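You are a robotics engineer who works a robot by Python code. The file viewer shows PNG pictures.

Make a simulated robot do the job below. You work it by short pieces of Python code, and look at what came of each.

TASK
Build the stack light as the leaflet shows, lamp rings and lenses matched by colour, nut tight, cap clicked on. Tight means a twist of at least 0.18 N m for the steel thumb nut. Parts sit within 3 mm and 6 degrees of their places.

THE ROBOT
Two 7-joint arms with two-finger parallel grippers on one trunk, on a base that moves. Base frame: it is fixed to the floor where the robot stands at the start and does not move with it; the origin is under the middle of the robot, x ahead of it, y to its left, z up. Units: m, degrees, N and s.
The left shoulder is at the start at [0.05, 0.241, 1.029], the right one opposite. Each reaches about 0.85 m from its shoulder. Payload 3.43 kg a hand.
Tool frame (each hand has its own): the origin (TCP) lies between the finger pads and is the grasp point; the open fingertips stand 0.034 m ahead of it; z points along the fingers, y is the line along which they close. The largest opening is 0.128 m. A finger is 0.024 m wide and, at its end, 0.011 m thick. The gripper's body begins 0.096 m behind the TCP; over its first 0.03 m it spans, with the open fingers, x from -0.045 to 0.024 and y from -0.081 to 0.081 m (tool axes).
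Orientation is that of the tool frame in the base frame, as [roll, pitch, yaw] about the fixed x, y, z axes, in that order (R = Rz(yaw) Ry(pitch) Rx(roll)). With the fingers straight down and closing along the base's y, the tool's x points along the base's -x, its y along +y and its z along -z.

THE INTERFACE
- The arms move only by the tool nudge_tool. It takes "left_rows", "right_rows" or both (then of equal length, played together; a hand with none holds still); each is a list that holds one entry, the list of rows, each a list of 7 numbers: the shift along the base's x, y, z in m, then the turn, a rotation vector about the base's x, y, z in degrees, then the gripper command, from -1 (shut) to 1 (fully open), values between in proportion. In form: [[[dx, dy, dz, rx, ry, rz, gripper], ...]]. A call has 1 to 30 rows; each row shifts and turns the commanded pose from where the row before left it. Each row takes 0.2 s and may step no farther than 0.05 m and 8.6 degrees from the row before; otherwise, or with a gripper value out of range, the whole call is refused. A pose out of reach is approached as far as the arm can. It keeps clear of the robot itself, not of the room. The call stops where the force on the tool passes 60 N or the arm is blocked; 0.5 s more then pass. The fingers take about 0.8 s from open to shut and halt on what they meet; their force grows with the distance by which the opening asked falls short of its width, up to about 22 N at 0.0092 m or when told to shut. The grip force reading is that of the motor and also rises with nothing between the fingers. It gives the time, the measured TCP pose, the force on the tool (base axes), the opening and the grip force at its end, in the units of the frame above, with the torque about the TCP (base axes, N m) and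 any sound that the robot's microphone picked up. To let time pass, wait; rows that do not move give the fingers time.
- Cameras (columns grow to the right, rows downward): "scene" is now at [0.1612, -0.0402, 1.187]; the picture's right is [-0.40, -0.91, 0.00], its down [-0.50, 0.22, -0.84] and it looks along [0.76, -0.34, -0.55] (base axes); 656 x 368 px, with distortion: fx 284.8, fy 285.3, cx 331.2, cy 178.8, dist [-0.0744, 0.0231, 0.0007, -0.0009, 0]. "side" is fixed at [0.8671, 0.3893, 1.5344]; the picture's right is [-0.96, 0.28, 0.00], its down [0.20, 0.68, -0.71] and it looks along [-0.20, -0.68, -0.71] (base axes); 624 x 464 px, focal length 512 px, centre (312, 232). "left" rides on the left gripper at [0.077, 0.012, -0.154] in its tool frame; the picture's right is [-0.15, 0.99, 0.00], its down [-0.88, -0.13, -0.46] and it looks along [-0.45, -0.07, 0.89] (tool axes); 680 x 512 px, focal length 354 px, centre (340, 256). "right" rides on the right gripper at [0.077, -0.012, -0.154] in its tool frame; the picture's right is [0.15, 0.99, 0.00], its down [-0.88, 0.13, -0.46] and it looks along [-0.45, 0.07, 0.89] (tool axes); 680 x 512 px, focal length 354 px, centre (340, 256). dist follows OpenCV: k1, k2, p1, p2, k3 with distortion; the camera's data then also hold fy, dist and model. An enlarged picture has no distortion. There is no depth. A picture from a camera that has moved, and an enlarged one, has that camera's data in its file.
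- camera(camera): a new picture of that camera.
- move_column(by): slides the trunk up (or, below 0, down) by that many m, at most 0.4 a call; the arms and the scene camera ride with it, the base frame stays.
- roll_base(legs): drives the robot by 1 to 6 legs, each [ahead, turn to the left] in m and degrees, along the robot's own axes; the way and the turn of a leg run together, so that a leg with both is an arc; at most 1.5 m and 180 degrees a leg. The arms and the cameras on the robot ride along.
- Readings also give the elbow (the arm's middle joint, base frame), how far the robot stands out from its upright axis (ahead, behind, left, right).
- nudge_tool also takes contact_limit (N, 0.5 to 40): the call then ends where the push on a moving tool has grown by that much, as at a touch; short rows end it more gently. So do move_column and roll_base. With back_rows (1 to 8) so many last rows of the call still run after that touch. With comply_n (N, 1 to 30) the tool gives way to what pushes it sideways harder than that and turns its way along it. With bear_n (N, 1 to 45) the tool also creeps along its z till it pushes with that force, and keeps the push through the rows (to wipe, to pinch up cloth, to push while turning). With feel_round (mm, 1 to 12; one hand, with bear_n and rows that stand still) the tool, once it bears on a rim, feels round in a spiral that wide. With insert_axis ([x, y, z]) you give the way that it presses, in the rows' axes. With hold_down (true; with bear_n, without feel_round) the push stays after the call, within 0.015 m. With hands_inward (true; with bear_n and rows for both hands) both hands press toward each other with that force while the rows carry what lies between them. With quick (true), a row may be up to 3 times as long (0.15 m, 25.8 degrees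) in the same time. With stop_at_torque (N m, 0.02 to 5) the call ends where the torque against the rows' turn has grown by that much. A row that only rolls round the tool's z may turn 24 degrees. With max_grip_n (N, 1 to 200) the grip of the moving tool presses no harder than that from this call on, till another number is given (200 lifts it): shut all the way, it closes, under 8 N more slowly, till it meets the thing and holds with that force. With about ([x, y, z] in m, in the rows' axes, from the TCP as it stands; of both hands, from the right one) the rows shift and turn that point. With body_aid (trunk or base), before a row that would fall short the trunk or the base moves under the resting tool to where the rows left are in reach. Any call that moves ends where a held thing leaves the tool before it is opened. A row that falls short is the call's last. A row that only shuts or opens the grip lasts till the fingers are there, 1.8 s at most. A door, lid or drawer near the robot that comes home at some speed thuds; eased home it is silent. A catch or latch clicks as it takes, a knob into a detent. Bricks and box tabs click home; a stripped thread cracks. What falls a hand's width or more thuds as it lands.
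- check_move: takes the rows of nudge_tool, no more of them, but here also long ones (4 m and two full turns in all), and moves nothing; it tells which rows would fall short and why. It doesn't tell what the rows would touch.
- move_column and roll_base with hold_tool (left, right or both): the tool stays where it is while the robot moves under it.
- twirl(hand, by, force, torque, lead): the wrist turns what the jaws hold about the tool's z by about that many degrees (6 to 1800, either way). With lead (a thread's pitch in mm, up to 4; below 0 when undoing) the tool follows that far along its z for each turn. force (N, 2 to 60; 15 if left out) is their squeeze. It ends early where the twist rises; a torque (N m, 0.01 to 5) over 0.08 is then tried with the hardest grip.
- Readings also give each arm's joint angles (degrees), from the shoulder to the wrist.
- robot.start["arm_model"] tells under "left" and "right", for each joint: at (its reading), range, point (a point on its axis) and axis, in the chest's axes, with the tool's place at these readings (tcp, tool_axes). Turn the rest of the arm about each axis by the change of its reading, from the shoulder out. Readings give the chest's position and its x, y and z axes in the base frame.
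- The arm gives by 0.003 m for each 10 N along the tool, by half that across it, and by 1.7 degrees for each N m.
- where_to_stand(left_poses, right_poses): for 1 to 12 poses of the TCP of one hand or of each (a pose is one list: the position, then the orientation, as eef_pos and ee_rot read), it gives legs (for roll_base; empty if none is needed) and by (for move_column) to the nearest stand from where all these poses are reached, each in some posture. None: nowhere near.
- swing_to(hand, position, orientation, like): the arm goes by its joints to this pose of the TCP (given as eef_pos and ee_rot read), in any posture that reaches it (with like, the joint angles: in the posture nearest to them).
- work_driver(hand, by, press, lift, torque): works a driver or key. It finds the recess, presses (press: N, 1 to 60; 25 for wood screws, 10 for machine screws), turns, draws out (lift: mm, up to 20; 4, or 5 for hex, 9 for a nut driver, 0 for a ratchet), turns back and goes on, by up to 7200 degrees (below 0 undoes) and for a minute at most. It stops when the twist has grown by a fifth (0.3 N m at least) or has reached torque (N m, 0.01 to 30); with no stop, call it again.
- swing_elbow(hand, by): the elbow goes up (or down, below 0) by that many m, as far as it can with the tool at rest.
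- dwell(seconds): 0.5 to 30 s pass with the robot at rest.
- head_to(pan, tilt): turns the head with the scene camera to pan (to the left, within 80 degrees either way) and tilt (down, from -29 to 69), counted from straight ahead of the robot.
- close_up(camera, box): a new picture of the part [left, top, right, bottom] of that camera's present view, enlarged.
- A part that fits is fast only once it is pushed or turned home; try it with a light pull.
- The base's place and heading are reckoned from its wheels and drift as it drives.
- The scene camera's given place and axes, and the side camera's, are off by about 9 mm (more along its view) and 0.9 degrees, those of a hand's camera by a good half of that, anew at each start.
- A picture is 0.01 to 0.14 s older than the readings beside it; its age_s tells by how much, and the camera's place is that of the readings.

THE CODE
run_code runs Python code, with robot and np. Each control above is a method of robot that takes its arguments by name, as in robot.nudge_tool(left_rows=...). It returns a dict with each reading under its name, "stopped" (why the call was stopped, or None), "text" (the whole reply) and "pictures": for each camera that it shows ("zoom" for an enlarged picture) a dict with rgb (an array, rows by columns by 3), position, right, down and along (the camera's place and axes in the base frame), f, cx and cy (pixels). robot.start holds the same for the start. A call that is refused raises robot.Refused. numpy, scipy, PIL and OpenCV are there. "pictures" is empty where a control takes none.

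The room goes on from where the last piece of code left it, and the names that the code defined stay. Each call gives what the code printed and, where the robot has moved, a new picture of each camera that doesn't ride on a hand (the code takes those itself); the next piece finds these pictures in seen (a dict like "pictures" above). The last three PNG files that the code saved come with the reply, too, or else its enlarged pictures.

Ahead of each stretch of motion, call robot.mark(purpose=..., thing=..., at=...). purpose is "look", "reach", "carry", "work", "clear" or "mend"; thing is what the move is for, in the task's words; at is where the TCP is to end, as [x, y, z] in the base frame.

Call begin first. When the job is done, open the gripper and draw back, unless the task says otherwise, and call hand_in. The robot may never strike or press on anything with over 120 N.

Request:
begin()

```text
The code runs in /workdir/runs/start0.
t: 0.0
left_eef_pos: [0.437, 0.0617, 1.0514]
left_ee_rot: [180.0, 0.0, -179.8]
left_force: [-0.1, 0.6, -0.3]
left_moment: [-0.01, -0.02, 0.02]
left_opening: 0.1281
left_gripper_force: 0.0
left_joint angles: [114.8, 16.2, -76.4, 78.2, -69.0, 113.7, -110.6]
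left_elbow: [0.3213, 0.3079, 1.159]
right_eef_pos: [0.3658, -0.3512, 1.0868]
right_ee_rot: [180.0, 0.0, -180.0]
right_force: [0.6, -0.7, 0.0]
right_moment: [0.03, -0.01, 0.03]
right_opening: 0.1279
right_gripper_force: 0.0
right_joint angles: [-10.1, 130.8, 36.2, 94.1, -46.8, 104.6, -153.0]
right_elbow: [0.1018, -0.4676, 1.2363]
trunk travel left (down, up): [-0.2, 0.201]
robot x, y, heading: [0.0016, -0.0015, 0.1]
stands out: [0.481, 0.28, 0.377, 0.542]
chest position: [-0.0002, -0.0004, 1.0296]
chest axes: [[1.0, 0.0, 0.0], [0.0, 1.0, 0.0], [0.0, 0.0, 1.0]]
head pan, tilt: [-23.8, 33.3]
at 0 s; pictures: scene, side
```

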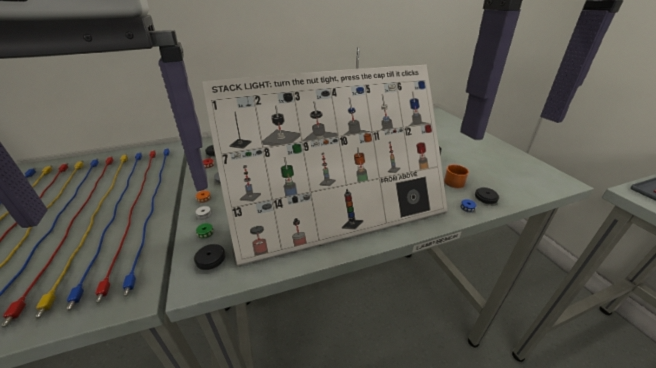

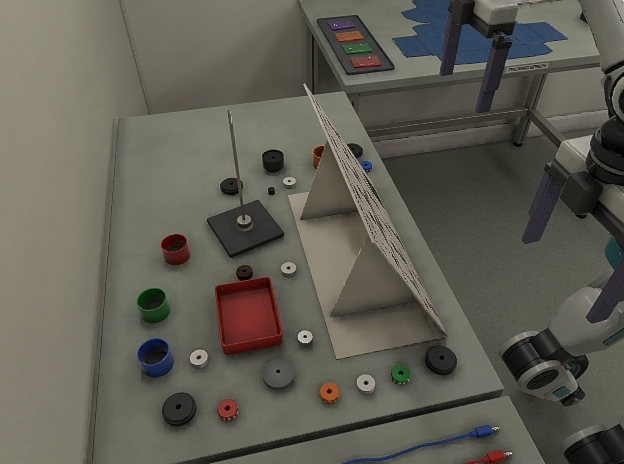

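```python
from PIL import Image
import cv2
print(robot.start.keys())
for k,v in robot.start['pictures'].items():
    print(k, {a:b for a,b in v.items() if a!='rgb'})
def save(p,name,s=1):
    im=Image.fromarray(np.asarray(p['rgb']).astype(np.uint8))
    if s!=1: im=im.resize((int(im.width*s),int(im.height*s)),Image.LANCZOS)
    im.save(name)
r=robot.close_up(camera='scene',box=[195,55,455,270])
print(r['text'])
p=r['pictures']['zoom'];print(p['rgb'].shape,{a:b for a,b in p.items() if a!='rgb'})
save(p,'leaf.png')
```

```text
dict_keys(['stopped', 'text', 't', 'left_eef_pos', 'left_ee_rot', 'left_force', 'left_moment', 'left_opening', 'left_gripper_force', 'left_joint angles', 'left_elbow', 'right_eef_pos', 'right_ee_rot', 'right_force', 'right_moment', 'right_opening', 'right_gripper_force', 'right_joint angles', 'right_elbow', 'trunk travel left (down, up)', 'robot x, y, heading', 'stands out', 'chest position', 'chest axes', 'head pan, tilt', 'pictures', 'arm_model'])
scene {'position': array([ 0.1612, -0.0402,  1.187 ]), 'right': array([-0.404 , -0.9148,  0.    ]), 'down': array([-0.502 ,  0.2217, -0.8359]), 'along': array([ 0.7647, -0.3377, -0.5488]), 'f': 284.8, 'cx': 331.2, 'cy': 178.8, 'fy': 285.3, 'dist': array([-0.0744,  0.0231,  0.0007, -0.0009,  0.    ]), 'model': 'radial', 'age_s': 0.032}
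right {'position': array([ 0.2883, -0.364 ,  1.2414]), 'right': array([-1.460e-01,  9.893e-01,  2.000e-04]), 'down': array([0.8804, 0.1299, 0.4561]), 'along': array([ 0.4512,  0.0668, -0.8899]), 'f': 354.3, 'cx': 340.0, 'cy': 256.0, 'age_s': 0.037}
left {'position': array([0.357 , 0.072 , 1.2047]), 'right': array([1.450e-01, 9.895e-01, 3.000e-04]), 'down': array([ 0.881 , -0.1292,  0.4553]), 'along': array([ 0.4505, -0.0658, -0.8903]), 'f': 354.3, 'cx': 340.0, 'cy': 256.0, 'age_s': 0.038}
side {'position': array([0.8671, 0.3893, 1.5344]), 'right': array([-0.9587,  0.2843,  0.    ]), 'down': array([ 0.2014,  0.679 , -0.7059]), 'along': array([-0.2007, -0.6768, -0.7083]), 'f': 511.8, 'cx': 312.0, 'cy': 232.0, 'age_s': 0.051}
1.69 times; it has an f, cx and cy of its own
(373, 656, 3) {'position': array([ 0.1612, -0.0402,  1.187 ]), 'right': array([-0.404 , -0.9148,  0.    ]), 'down': array([-0.502 ,  0.2217, -0.8359]), 'along': array([ 0.7647, -0.3377, -0.5488]), 'f': 482.4, 'cx': 338.6, 'cy': 215.4, 'age_s': 0.032}
at 0 s; pictures: leaf.png
```

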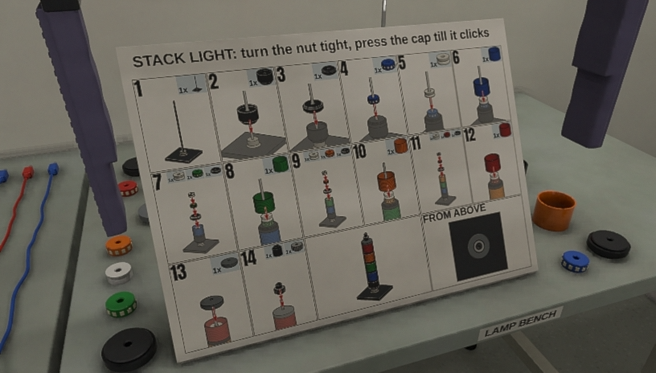

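```python
def zoom(cam,box,name=None,s=1):
    r=robot.close_up(camera=cam,box=box)
    p=r['pictures']['zoom']
    if name: save(p,name,s)
    return p
ims=[]
for i,b in enumerate([[205,88,295,148],[285,82,375,142],[355,76,445,136]]):
    p=zoom('scene',b,f'l{i}.png',1.5); print(p['rgb'].shape)
```

```text
(373, 656, 3)
(373, 656, 3)
(373, 656, 3)
at 0 s; pictures: l0.png, l1.png, l2.png
```

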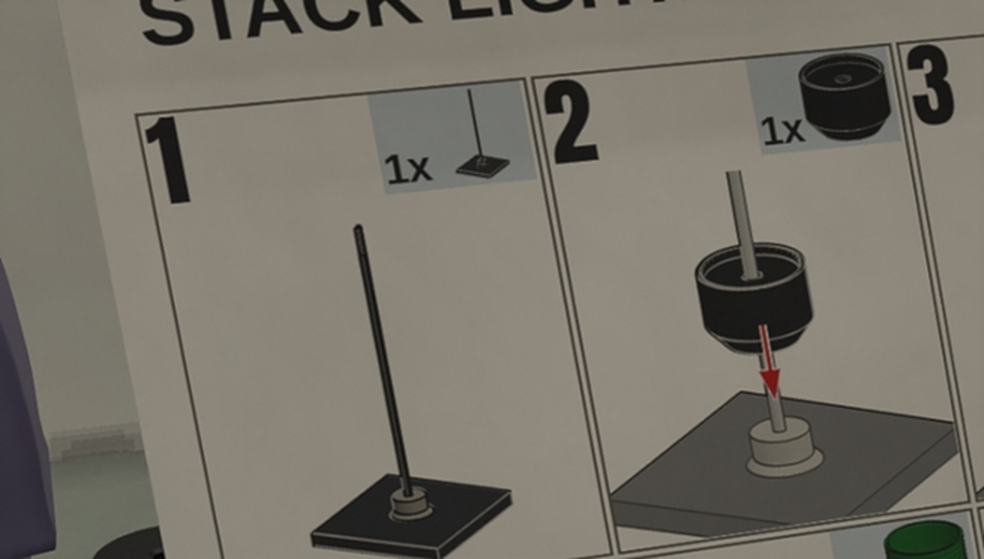

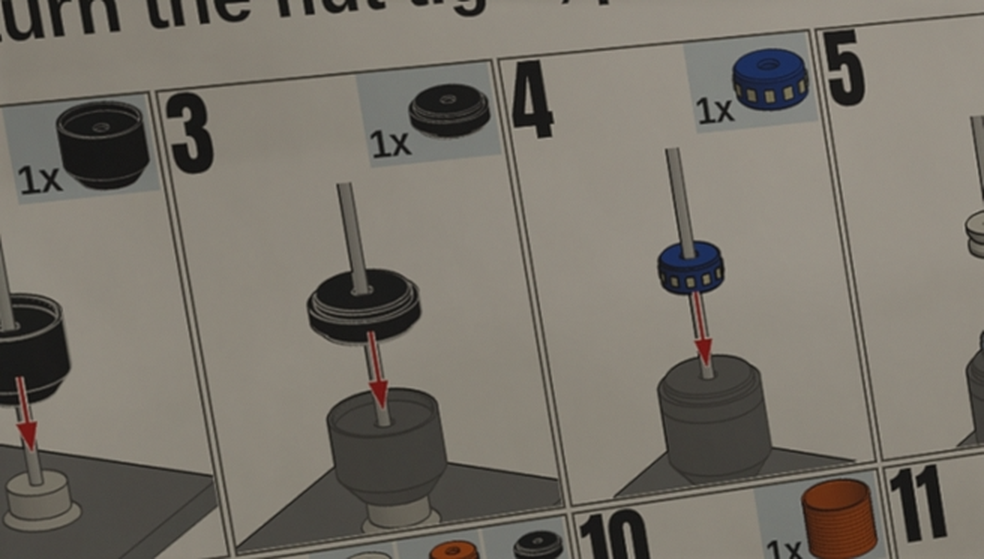

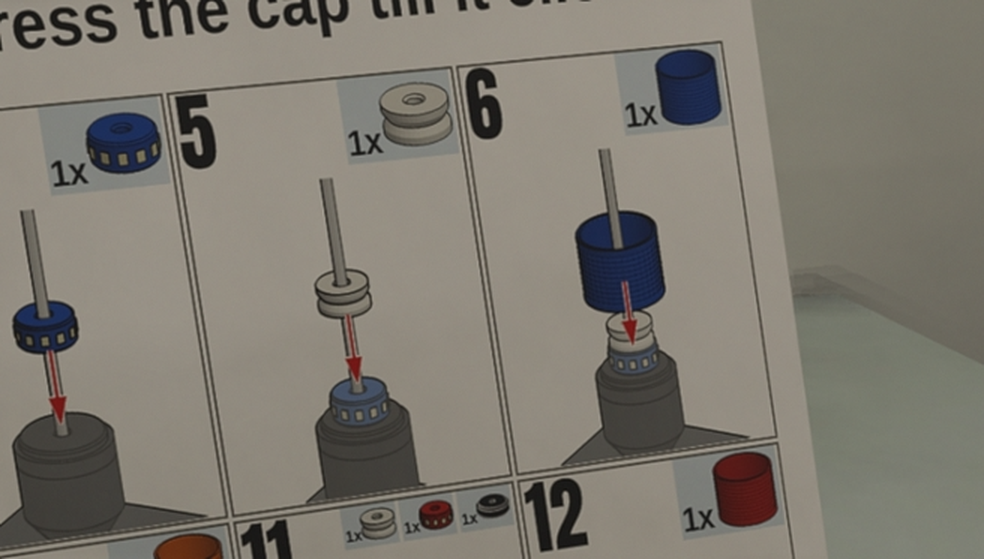

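```python
for i,b in enumerate([[215,142,305,204],[290,134,380,196],[360,122,450,184]]):
    p=zoom('scene',b,f'l{i}.png',1.5); print(p['rgb'].shape)
```

```text
(373, 656, 3)
(373, 656, 3)
(373, 656, 3)
at 0 s; pictures: l0.png, l1.png, l2.png
```

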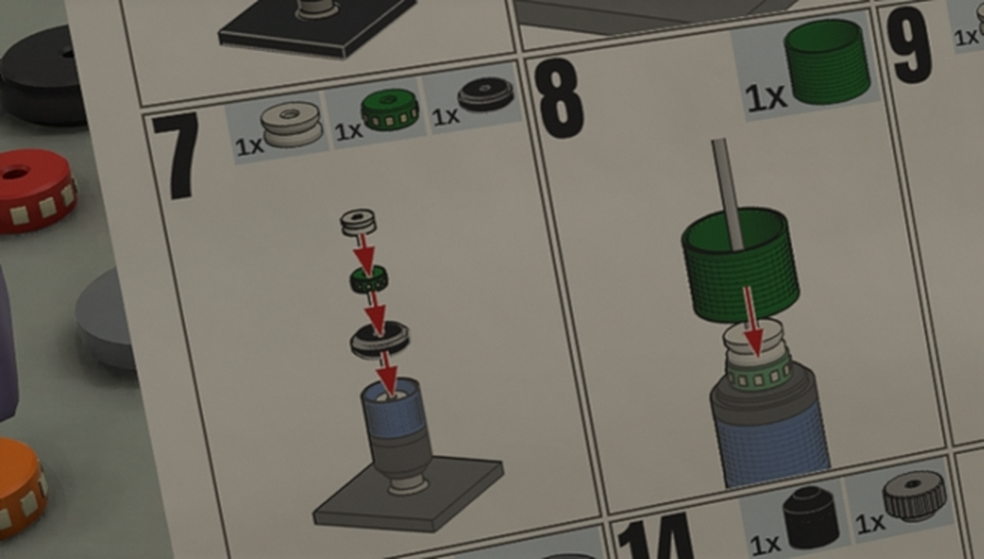

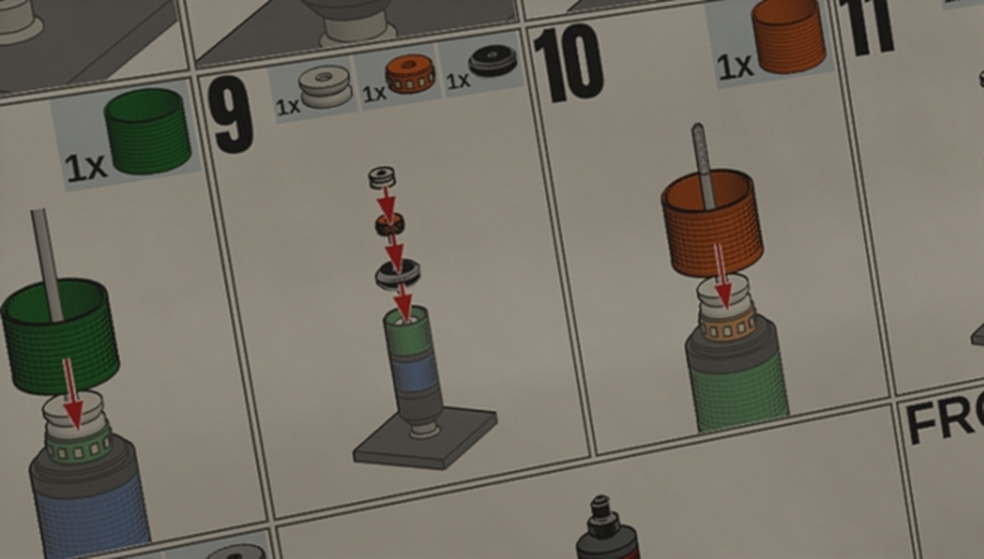

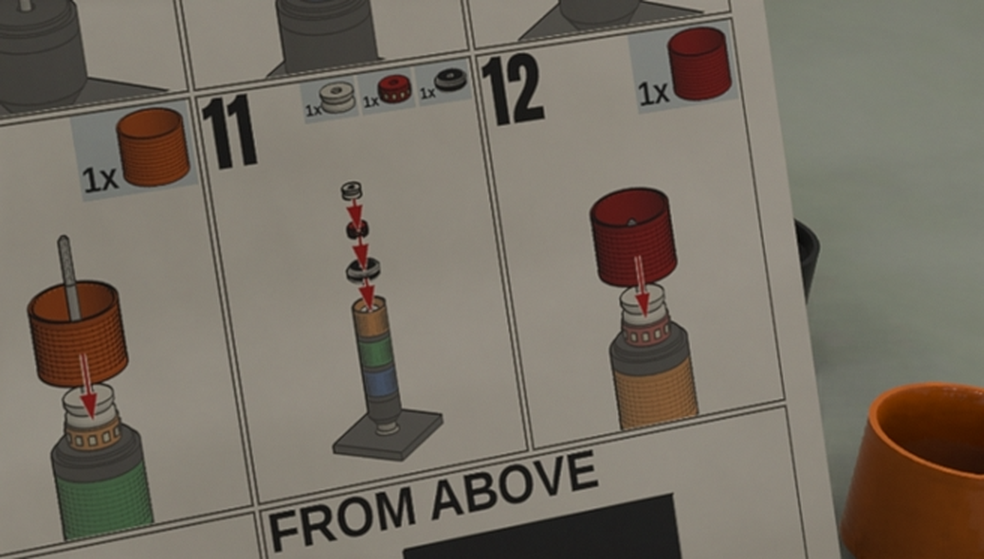

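```python
for i,b in enumerate([[225,195,320,262],[305,180,395,245],[375,165,455,230]]):
    p=zoom('scene',b,f'l{i}.png',1.5); print(p['rgb'].shape)
```

```text
(373, 656, 3)
(373, 656, 3)
(373, 656, 3)
at 0 s; pictures: l0.png, l1.png, l2.png
```

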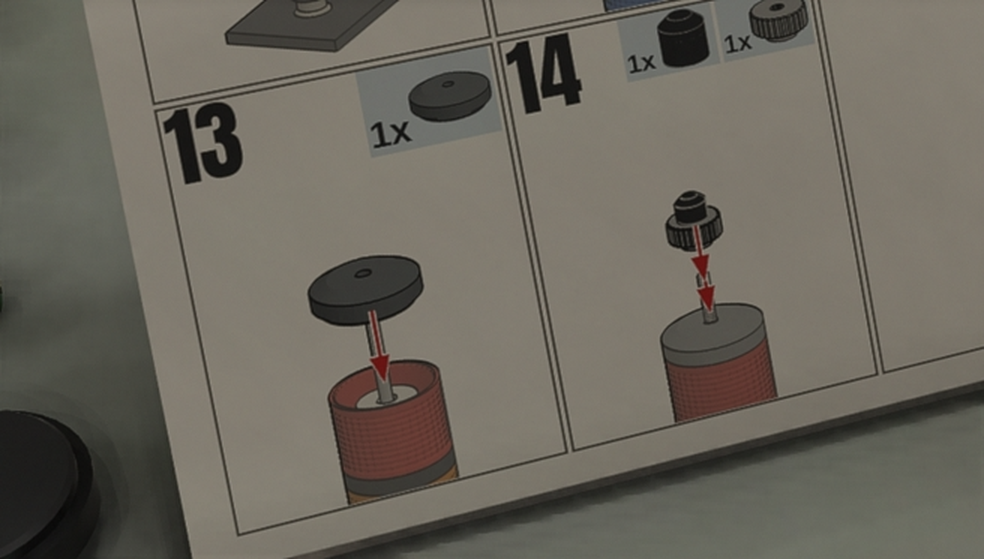

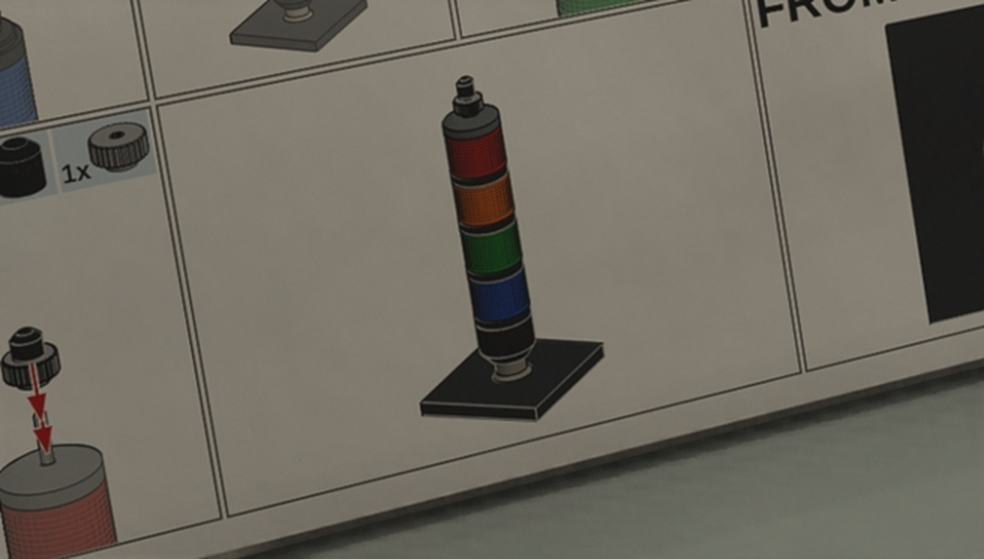

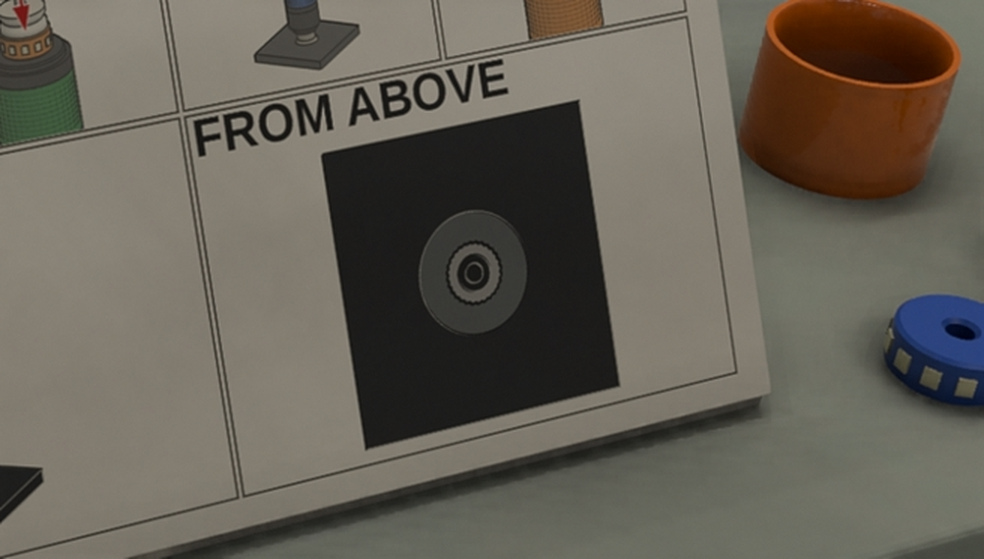

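```python
Z={}
for i,b in enumerate([[195,100,395,250],[125,220,325,370],[150,320,350,464]]):
    p=zoom('side',b,f'l{i}.png',1.6); print(p['rgb'].shape,p['f'],p['cx'],p['cy']); Z[i]=p
```

```text
(464, 624, 3) 1583.2 364.6 408.3
(464, 624, 3) 1583.2 581.1 37.1
(464, 624, 3) 1596.9 505.4 -259.8
at 0 s; pictures: l0.png, l1.png, l2.png
```

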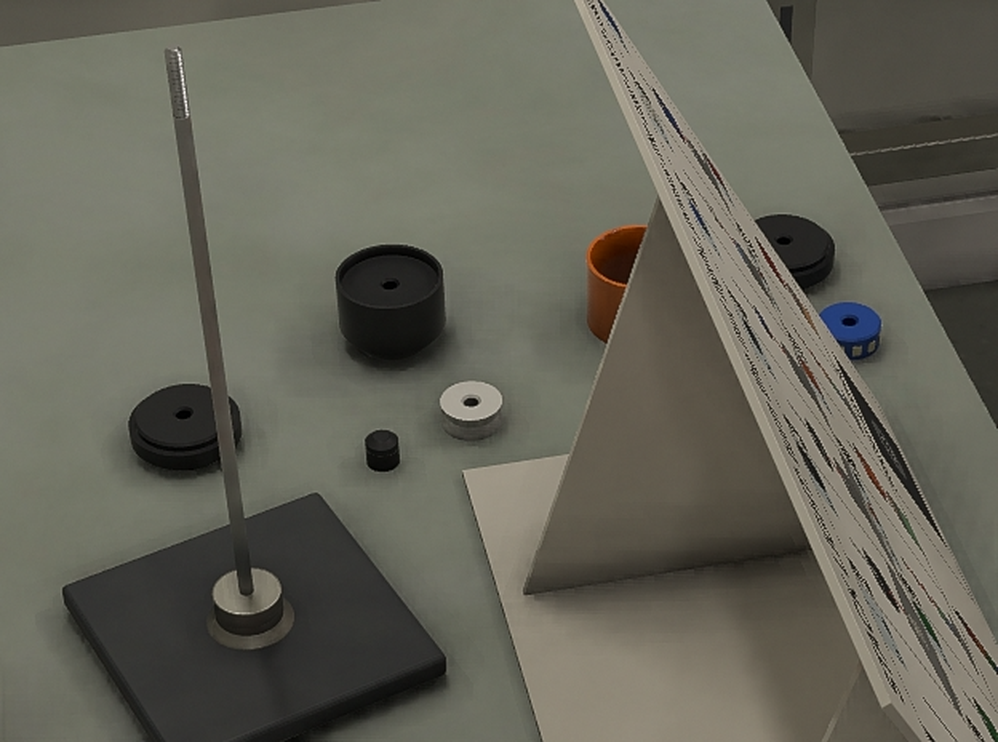

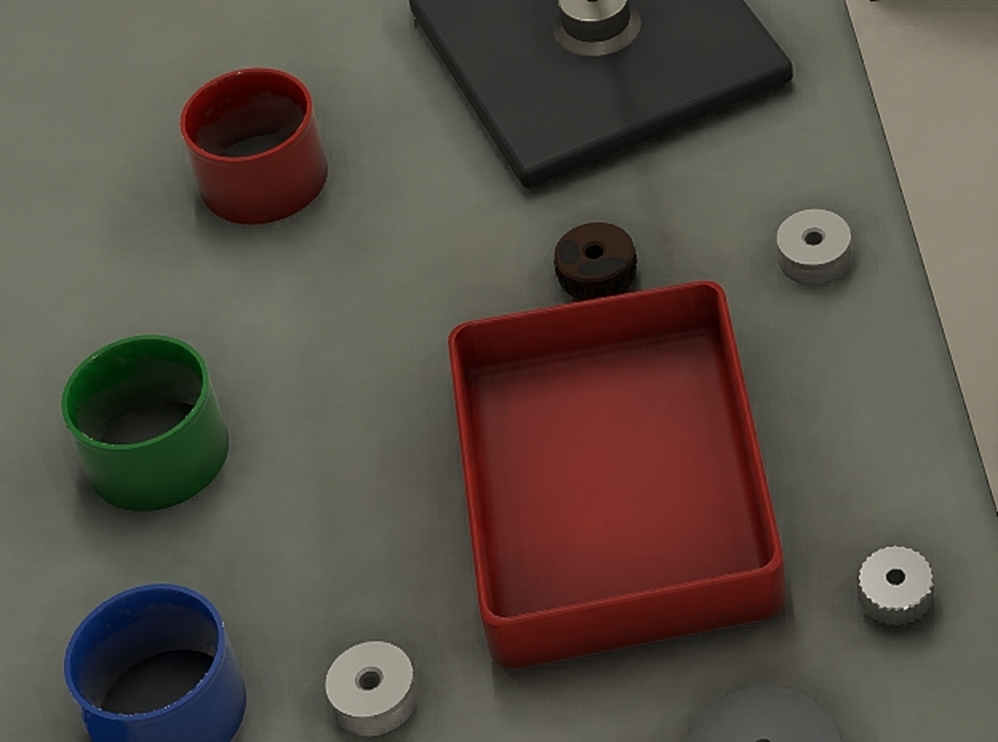

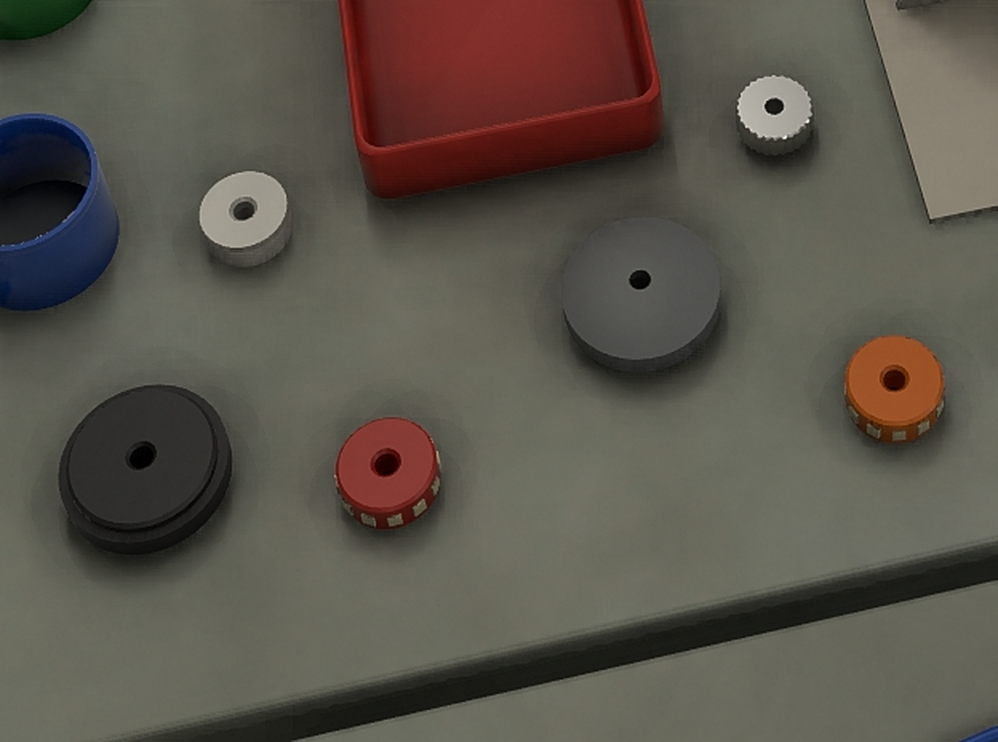

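```python
p=zoom('side',[290,300,490,450],'l0.png',1.6); Z[3]=p
L0=robot.camera(camera='left')['pictures']['left']; save(L0,'l1.png',1.5)
R0=robot.camera(camera='right')['pictures']['right']; save(R0,'l2.png',1.5)
print(robot.start['arm_model'])
```

```text
{'left': {'at': [114.82, 16.25, -76.42, 78.25, -69.02, 113.7, -110.55], 'range': [[-66.0, 170.0], [-23.0, 147.0], [-147.0, 147.0], [2.0, 144.0], [-164.0, 164.0], [-115.0, 115.0], [-172.0, 172.0]], 'point': [[0.05, 0.1767, 0.0], [0.05, 0.2411, 0.0], [0.131, 0.2672, 0.0375], [0.3231, 0.3092, 0.1315], [0.3705, 0.2362, 0.1767], [0.4364, 0.0615, 0.2588], [0.4364, 0.0615, 0.2038]], 'axis': [[0.0, -1.0, 0.0], [-0.4198, 0.0, 0.9076], [-0.8714, -0.2798, -0.403], [0.4677, -0.2254, -0.8547], [-0.3227, 0.8567, -0.4024], [0.9358, 0.3526, 0.0002], [-0.0004, 0.0004, 1.0]], 'slides': [False, False, False, False, False, False, False], 'tcp': [0.4364, 0.0614, 0.0228], 'tool_axes': [[-1.0, -0.0016, -0.0004], [-0.0016, 1.0, -0.0004], [0.0004, -0.0004, -1.0]]}, 'right': {'at': [-10.14, 130.76, 36.18, 94.08, -46.82, 104.57, -153.01], 'range': [[-66.0, 170.0], [-23.0, 147.0], [-147.0, 147.0], [2.0, 144.0], [-164.0, 164.0], [-115.0, 115.0], [-172.0, 172.0]], 'point': [[0.05, -0.1768, 0.0], [0.05, -0.2412, 0.0], [0.0607, -0.3116, 0.0598], [0.1031, -0.4682, 0.2052], [0.1895, -0.4407, 0.2426], [0.3655, -0.3513, 0.2939], [0.3655, -0.3513, 0.2389]], 'axis': [[0.0, -1.0, 0.0], [-0.9844, 0.0, 0.1761], [0.115, -0.7574, 0.6427], [-0.4734, 0.5271, 0.7058], [0.8629, 0.4384, 0.2514], [-0.4529, 0.8916, 0.0], [-0.0002, -0.0001, -1.0]], 'slides': [False, False, False, False, False, False, False], 'tcp': [0.3655, -0.3513, 0.0579], 'tool_axes': [[-1.0, 0.001, 0.0002], [0.001, 1.0, -0.0001], [-0.0002, -0.0001, -1.0]]}}
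at 0 s; pictures: l0.png, l1.png, l2.png
```

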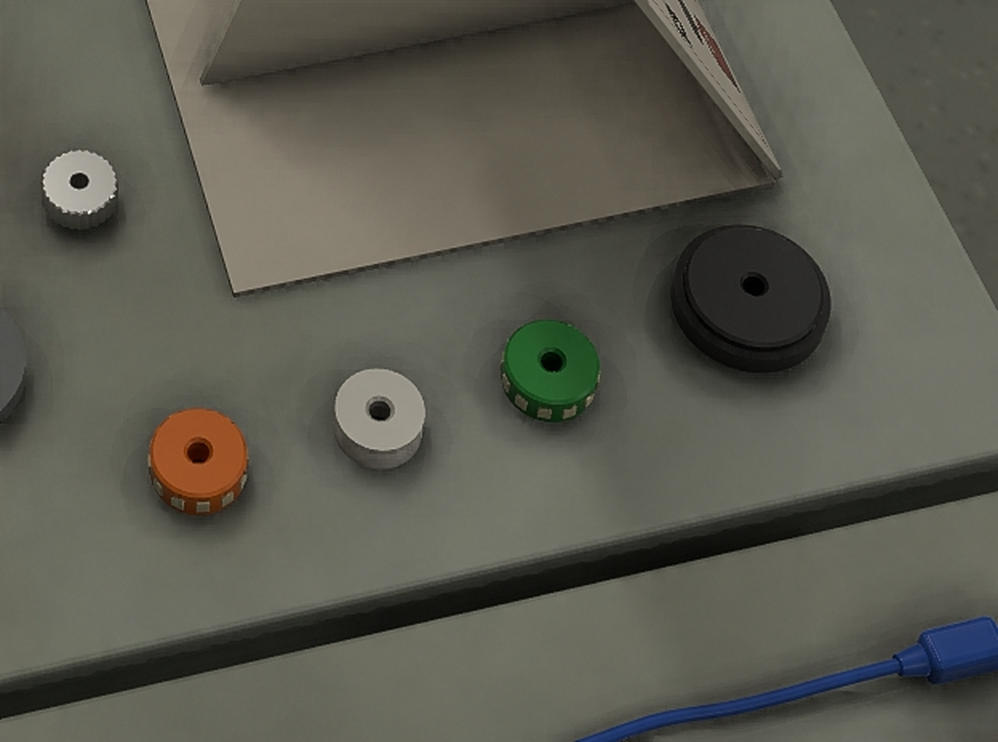

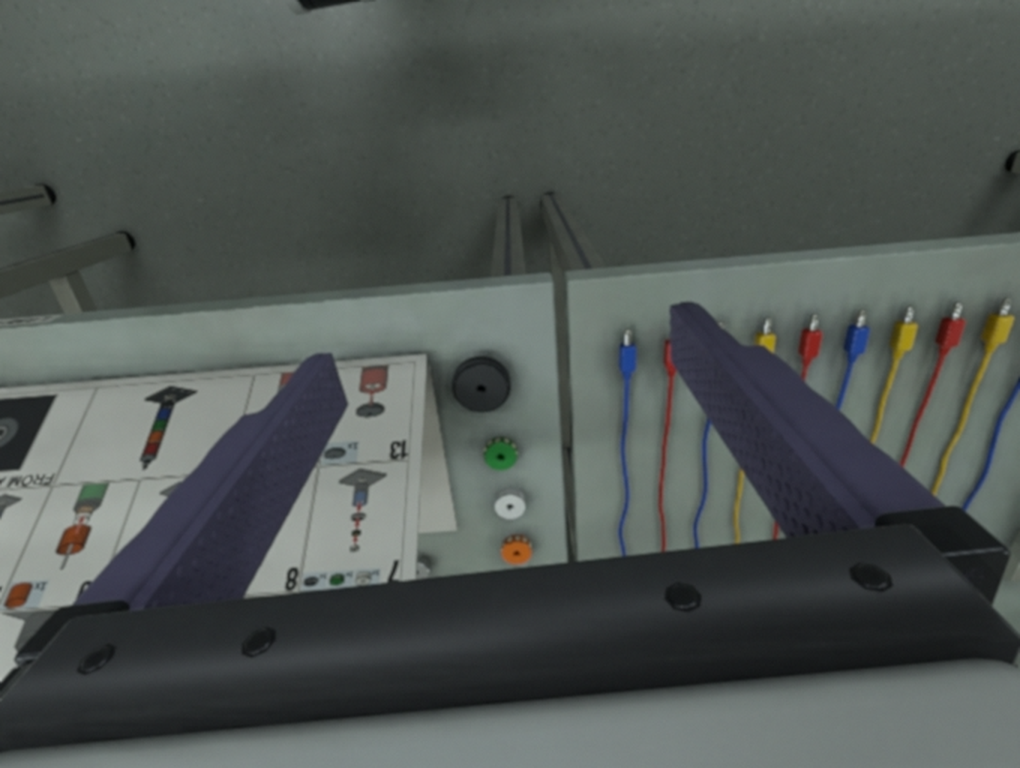

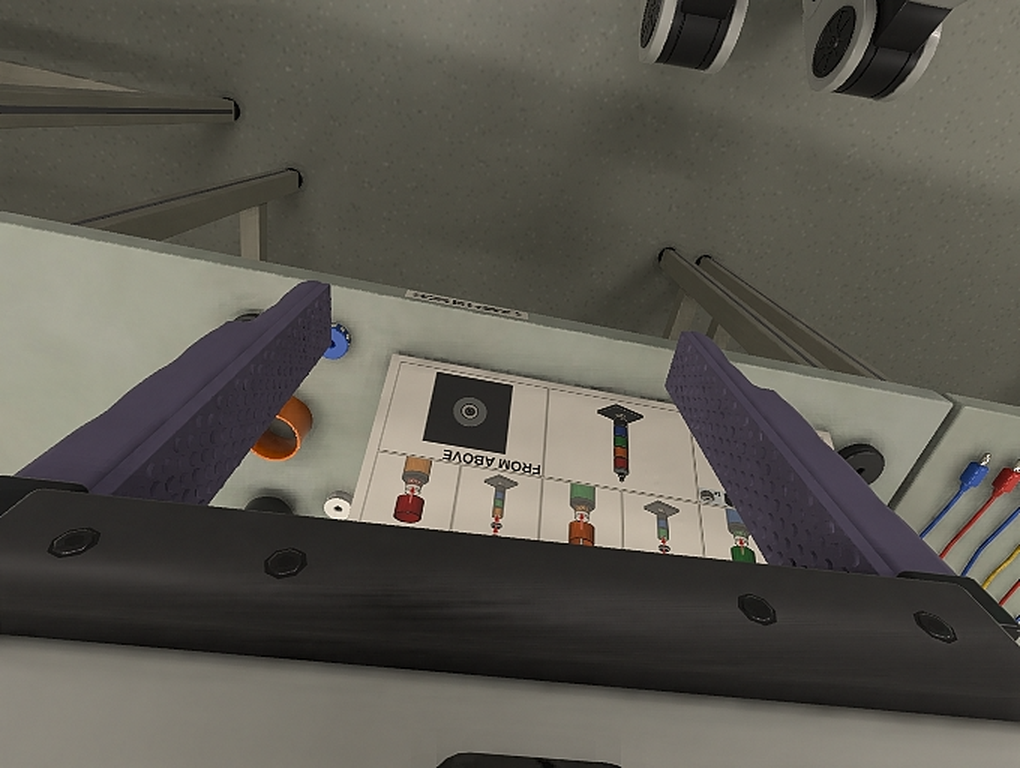

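```python
from scipy.spatial.transform import Rotation as Rot
from scipy.optimize import least_squares
def ray(p,u,v):
    if 'dist' in p:
        K=np.array([[p['f'],0,p['cx']],[0,p['fy'],p['cy']],[0,0,1]])
        x,y=cv2.undistortPoints(np.array([[[u,v]]],float),K,np.array(p['dist']))[0,0]
    else: x,y=(u-p['cx'])/p['f'],(v-p['cy'])/p['f']
    d=np.array(p['along'])+x*np.array(p['right'])+y*np.array(p['down'])
    return np.array(p['position'],float),d/np.linalg.norm(d)
def onz(p,u,v,z):
    o,d=ray(p,u,v); return o+d*(z-o[2])/d[2]
def proj(p,X):
    X=np.asarray(X,float)-np.array(p['position'])
    z=X@np.array(p['along']); x=X@np.array(p['right'])/z; y=X@np.array(p['down'])/z
    if 'dist' in p:
        k1,k2,p1,p2,k3=p['dist']; r2=x*x+y*y; c=1+k1*r2+k2*r2*r2
        x,y=x*c+2*p1*x*y+p2*(r2+2*x*x), y*c+p1*(r2+2*y*y)+2*p2*x*y
        return np.stack([p['cx']+p['f']*x,p['cy']+p['fy']*y],-1)
    return np.stack([p['cx']+p['f']*x,p['cy']+p['f']*y],-1)
def tri(rs):
    A=np.zeros((3,3));b=np.zeros(3)
    for o,d in rs:
        M=np.eye(3)-np.outer(d,d);A+=M;b+=M@o
    X=np.linalg.solve(A,b)
    return X,[round(float(np.linalg.norm(np.cross(X-o,d))),4) for o,d in rs]
np.set_printoptions(precision=4,suppress=True,linewidth=160)
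S0=robot.start['pictures']['scene']; D0=robot.start['pictures']['side']
def zr(i,u,v): return ray(Z[i],u/1.6,v/1.6)
print('green',tri([zr(3,552,361),ray(L0,500/1.5,456/1.5),ray(S0,205,229)]))
print('disc',tri([zr(3,755,285),ray(L0,480/1.5,388/1.5),ray(S0,209,254),ray(R0,862/1.5,467/1.5)]))
print('orange',tri([zr(3,199,452),ray(L0,516/1.5,552/1.5),ray(S0,203,194)]))
print('blue',tri([zr(0,849,321),ray(R0,334/1.5,343/1.5),ray(S0,469,203)]))
print('spacer',tri([zr(0,471,401),ray(R0,338/1.5,508/1.5)]))
print('rodtop',tri([zr(0,174,50),ray(S0,358,48)]))
print('leaf TR',tri([ray(D0,305,84),ray(S0,427,64)]))
print('leaf TL',tri([ray(D0,371,240),ray(S0,203,82)]))
print('leaf BL',tri([ray(D0,446,334),ray(S0,238,265)]))
zoom('side',[225,255,265,285],'l0.png',1.3)
zoom('side',[285,322,325,352],'l1.png',1.3)
zoom('side',[255,170,305,205],'l2.png',1.3)
```

```text
green (array([0.621 , 0.0266, 0.8115]), [0.0099, 0.005, 0.006])
disc (array([0.5477, 0.0226, 0.8152]), [0.009, 0.007, 0.0049, 0.0029])
orange (array([0.7373, 0.0241, 0.8128]), [0.0103, 0.0031, 0.0074])
blue (array([ 0.4794, -0.4903,  0.8122]), [0.0105, 0.0084, 0.0119])
spacer (array([ 0.6673, -0.4804,  0.8105]), [0.0079, 0.0079])
rodtop (array([ 0.785 , -0.3785,  1.0761]), [0.0091, 0.0091])
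leaf TR (array([ 0.6304, -0.4527,  1.0625]), [0.0107, 0.0107])
leaf TL (array([ 0.6658, -0.0321,  1.0664]), [0.007, 0.007])
leaf BL (array([ 0.5135, -0.0193,  0.8025]), [0.0057, 0.0057])
at 0 s; pictures: l0.png, l1.png, l2.png
```

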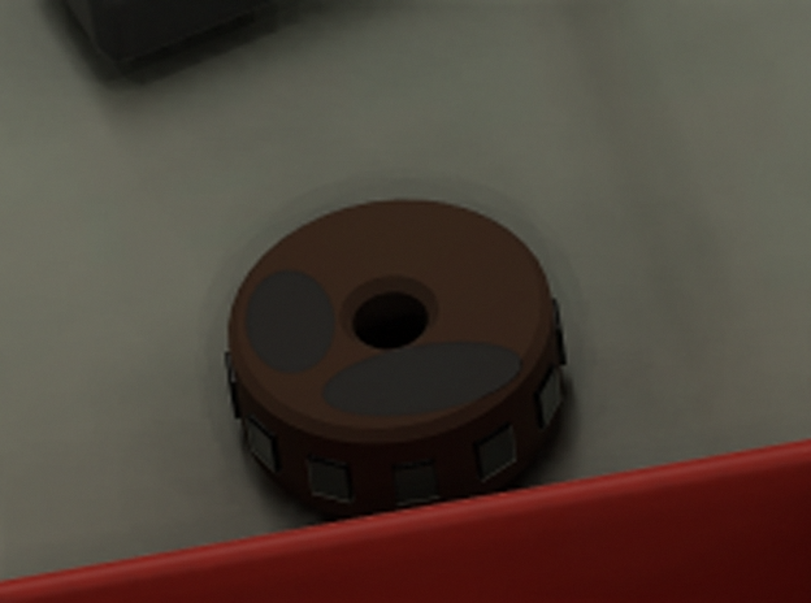

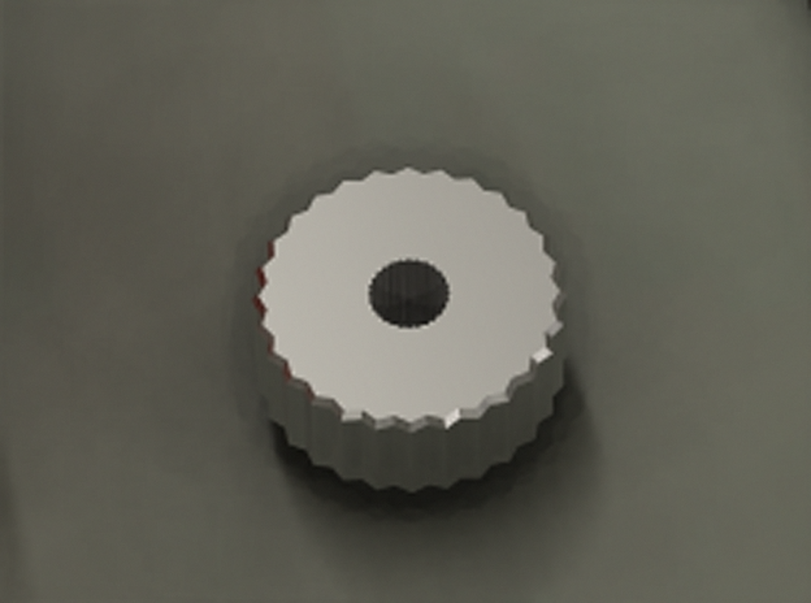

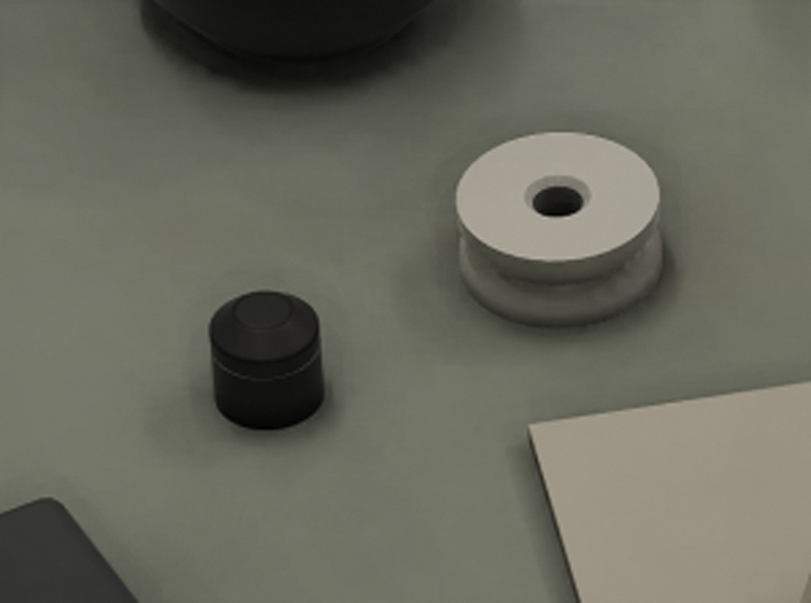

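```python
A={}
A['s1']=zoom('scene',[160,140,280,280],'l0.png',1.6)
A['s2']=zoom('scene',[410,140,530,230],'l1.png',1.6)
A['s3']=zoom('scene',[340,35,440,95],'l2.png',1.6)
for k,p in A.items(): print(k,p['rgb'].shape,p['f'])
```

```text
s1 (373, 656, 3) 737.8
s2 (373, 656, 3) 1140.5
s3 (373, 656, 3) 1668.6
at 0 s; pictures: l0.png, l1.png, l2.png
```

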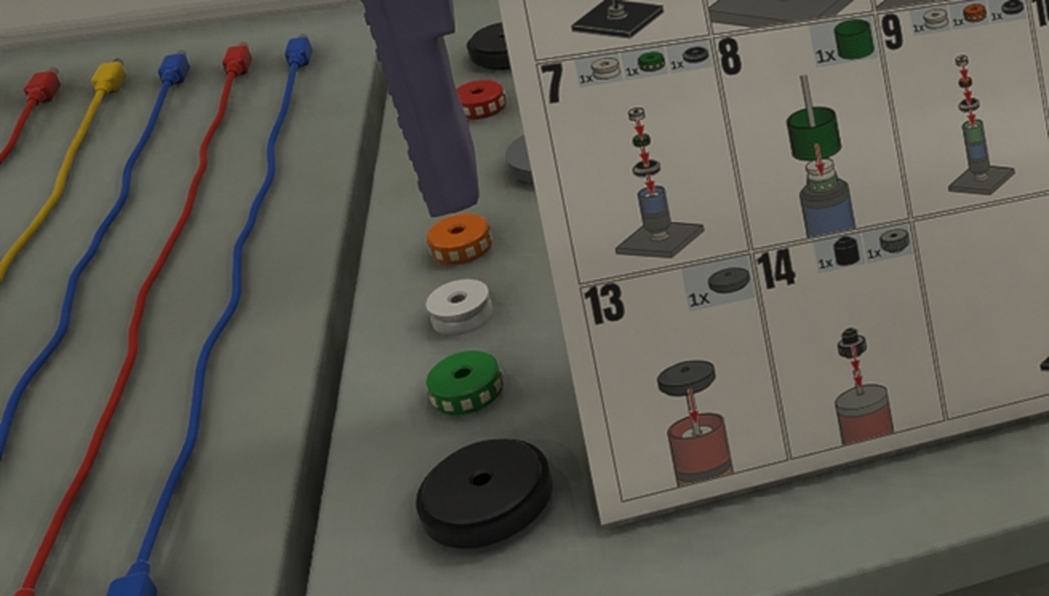

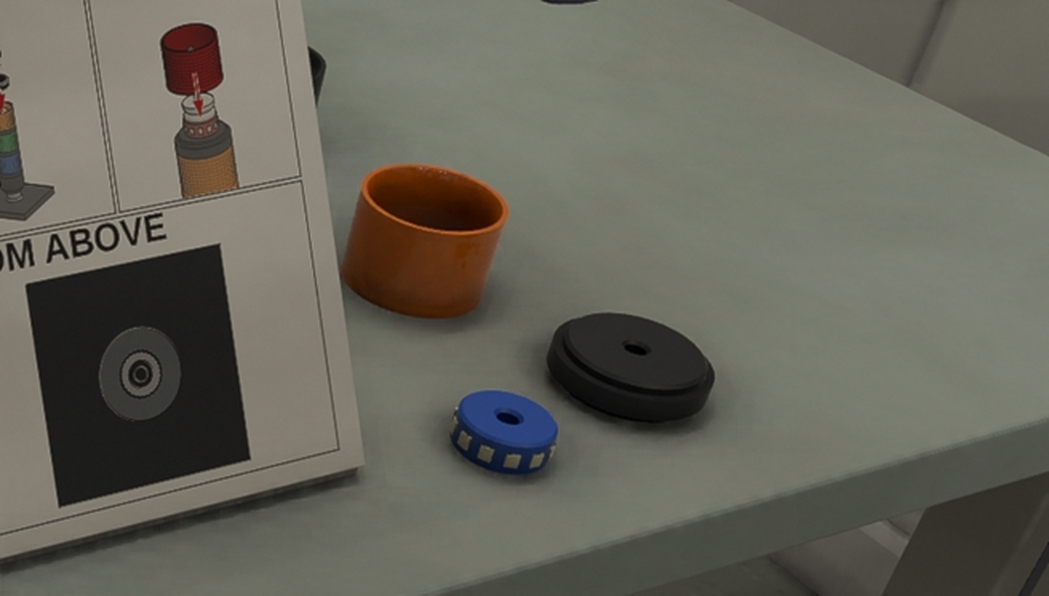

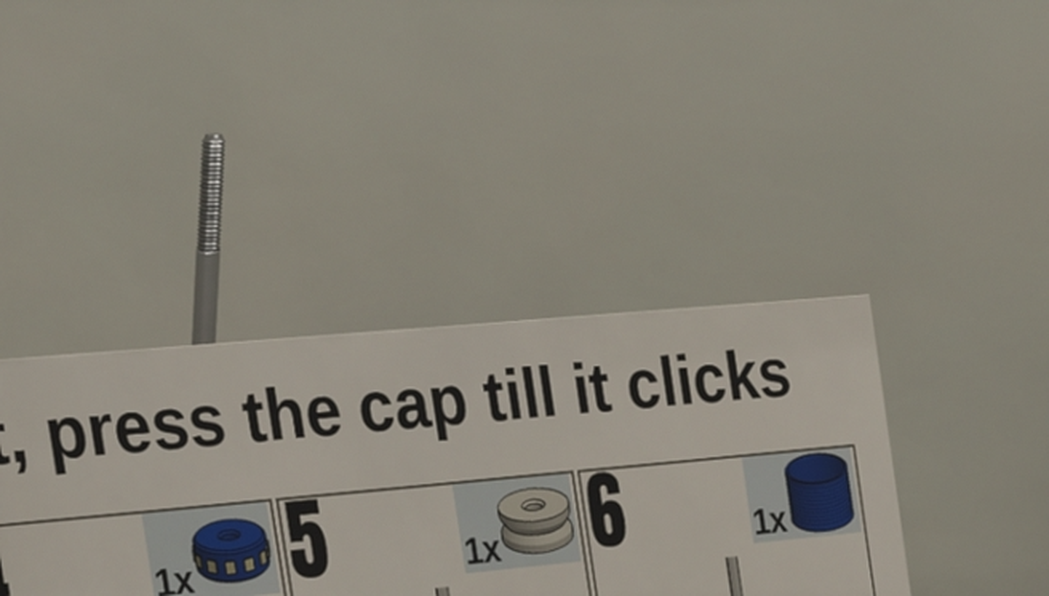

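```python
A['l1']=zoom('left',[220,220,440,390],'l0.png',1.4)
A['r1']=zoom('right',[140,195,350,355],'l1.png',1.4)
A['r2']=zoom('right',[480,230,680,380],'l2.png',1.4)
for k,p in A.items(): print(k,p['rgb'].shape,p['f'])
```

```text
s1 (373, 656, 3) 737.8
s2 (373, 656, 3) 1140.5
s3 (373, 656, 3) 1668.6
l1 (512, 680, 3) 1067.1
r1 (512, 680, 3) 1133.8
r2 (512, 680, 3) 1204.7
at 0 s; pictures: l0.png, l1.png, l2.png
```

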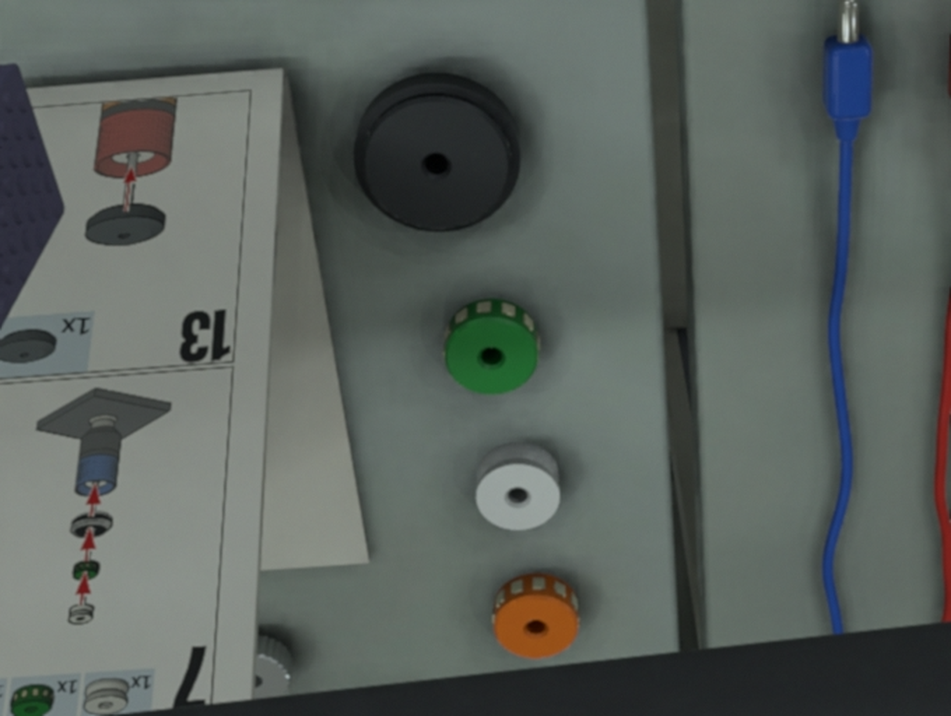

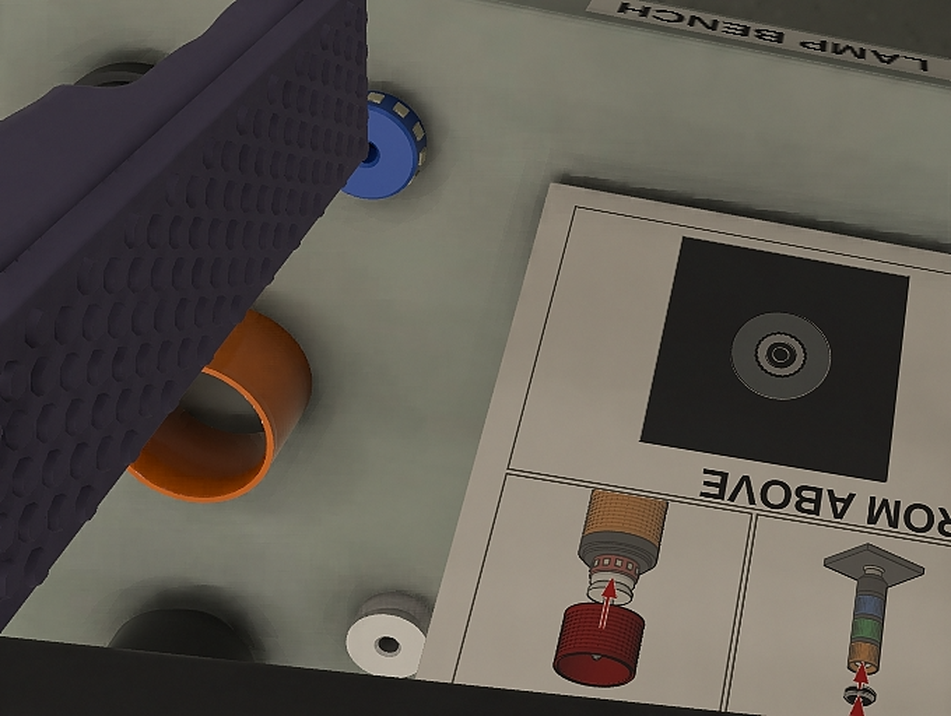

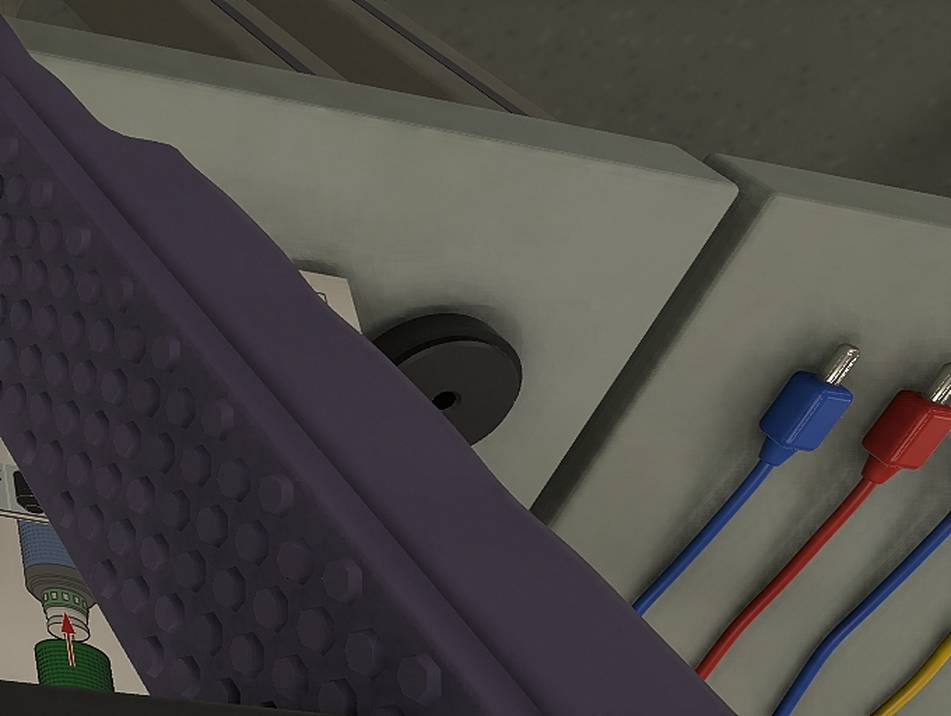

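```python
A['d1']=zoom('side',[420,0,580,120],'l0.png',1.5)
A['d2']=zoom('side',[464,150,624,340],'l1.png',1.5)
A['d3']=zoom('side',[400,280,624,464],'l2.png',1.5)
for k,p in A.items(): print(k,p['rgb'].shape,p['f'])
```

```text
s1 (373, 656, 3) 737.8
s2 (373, 656, 3) 1140.5
s3 (373, 656, 3) 1668.6
l1 (512, 680, 3) 1067.1
r1 (512, 680, 3) 1133.8
r2 (512, 680, 3) 1204.7
d1 (464, 624, 3) 1979.0
d2 (464, 624, 3) 1249.9
d3 (464, 624, 3) 1290.7
at 0 s; pictures: l0.png, l1.png, l2.png
```

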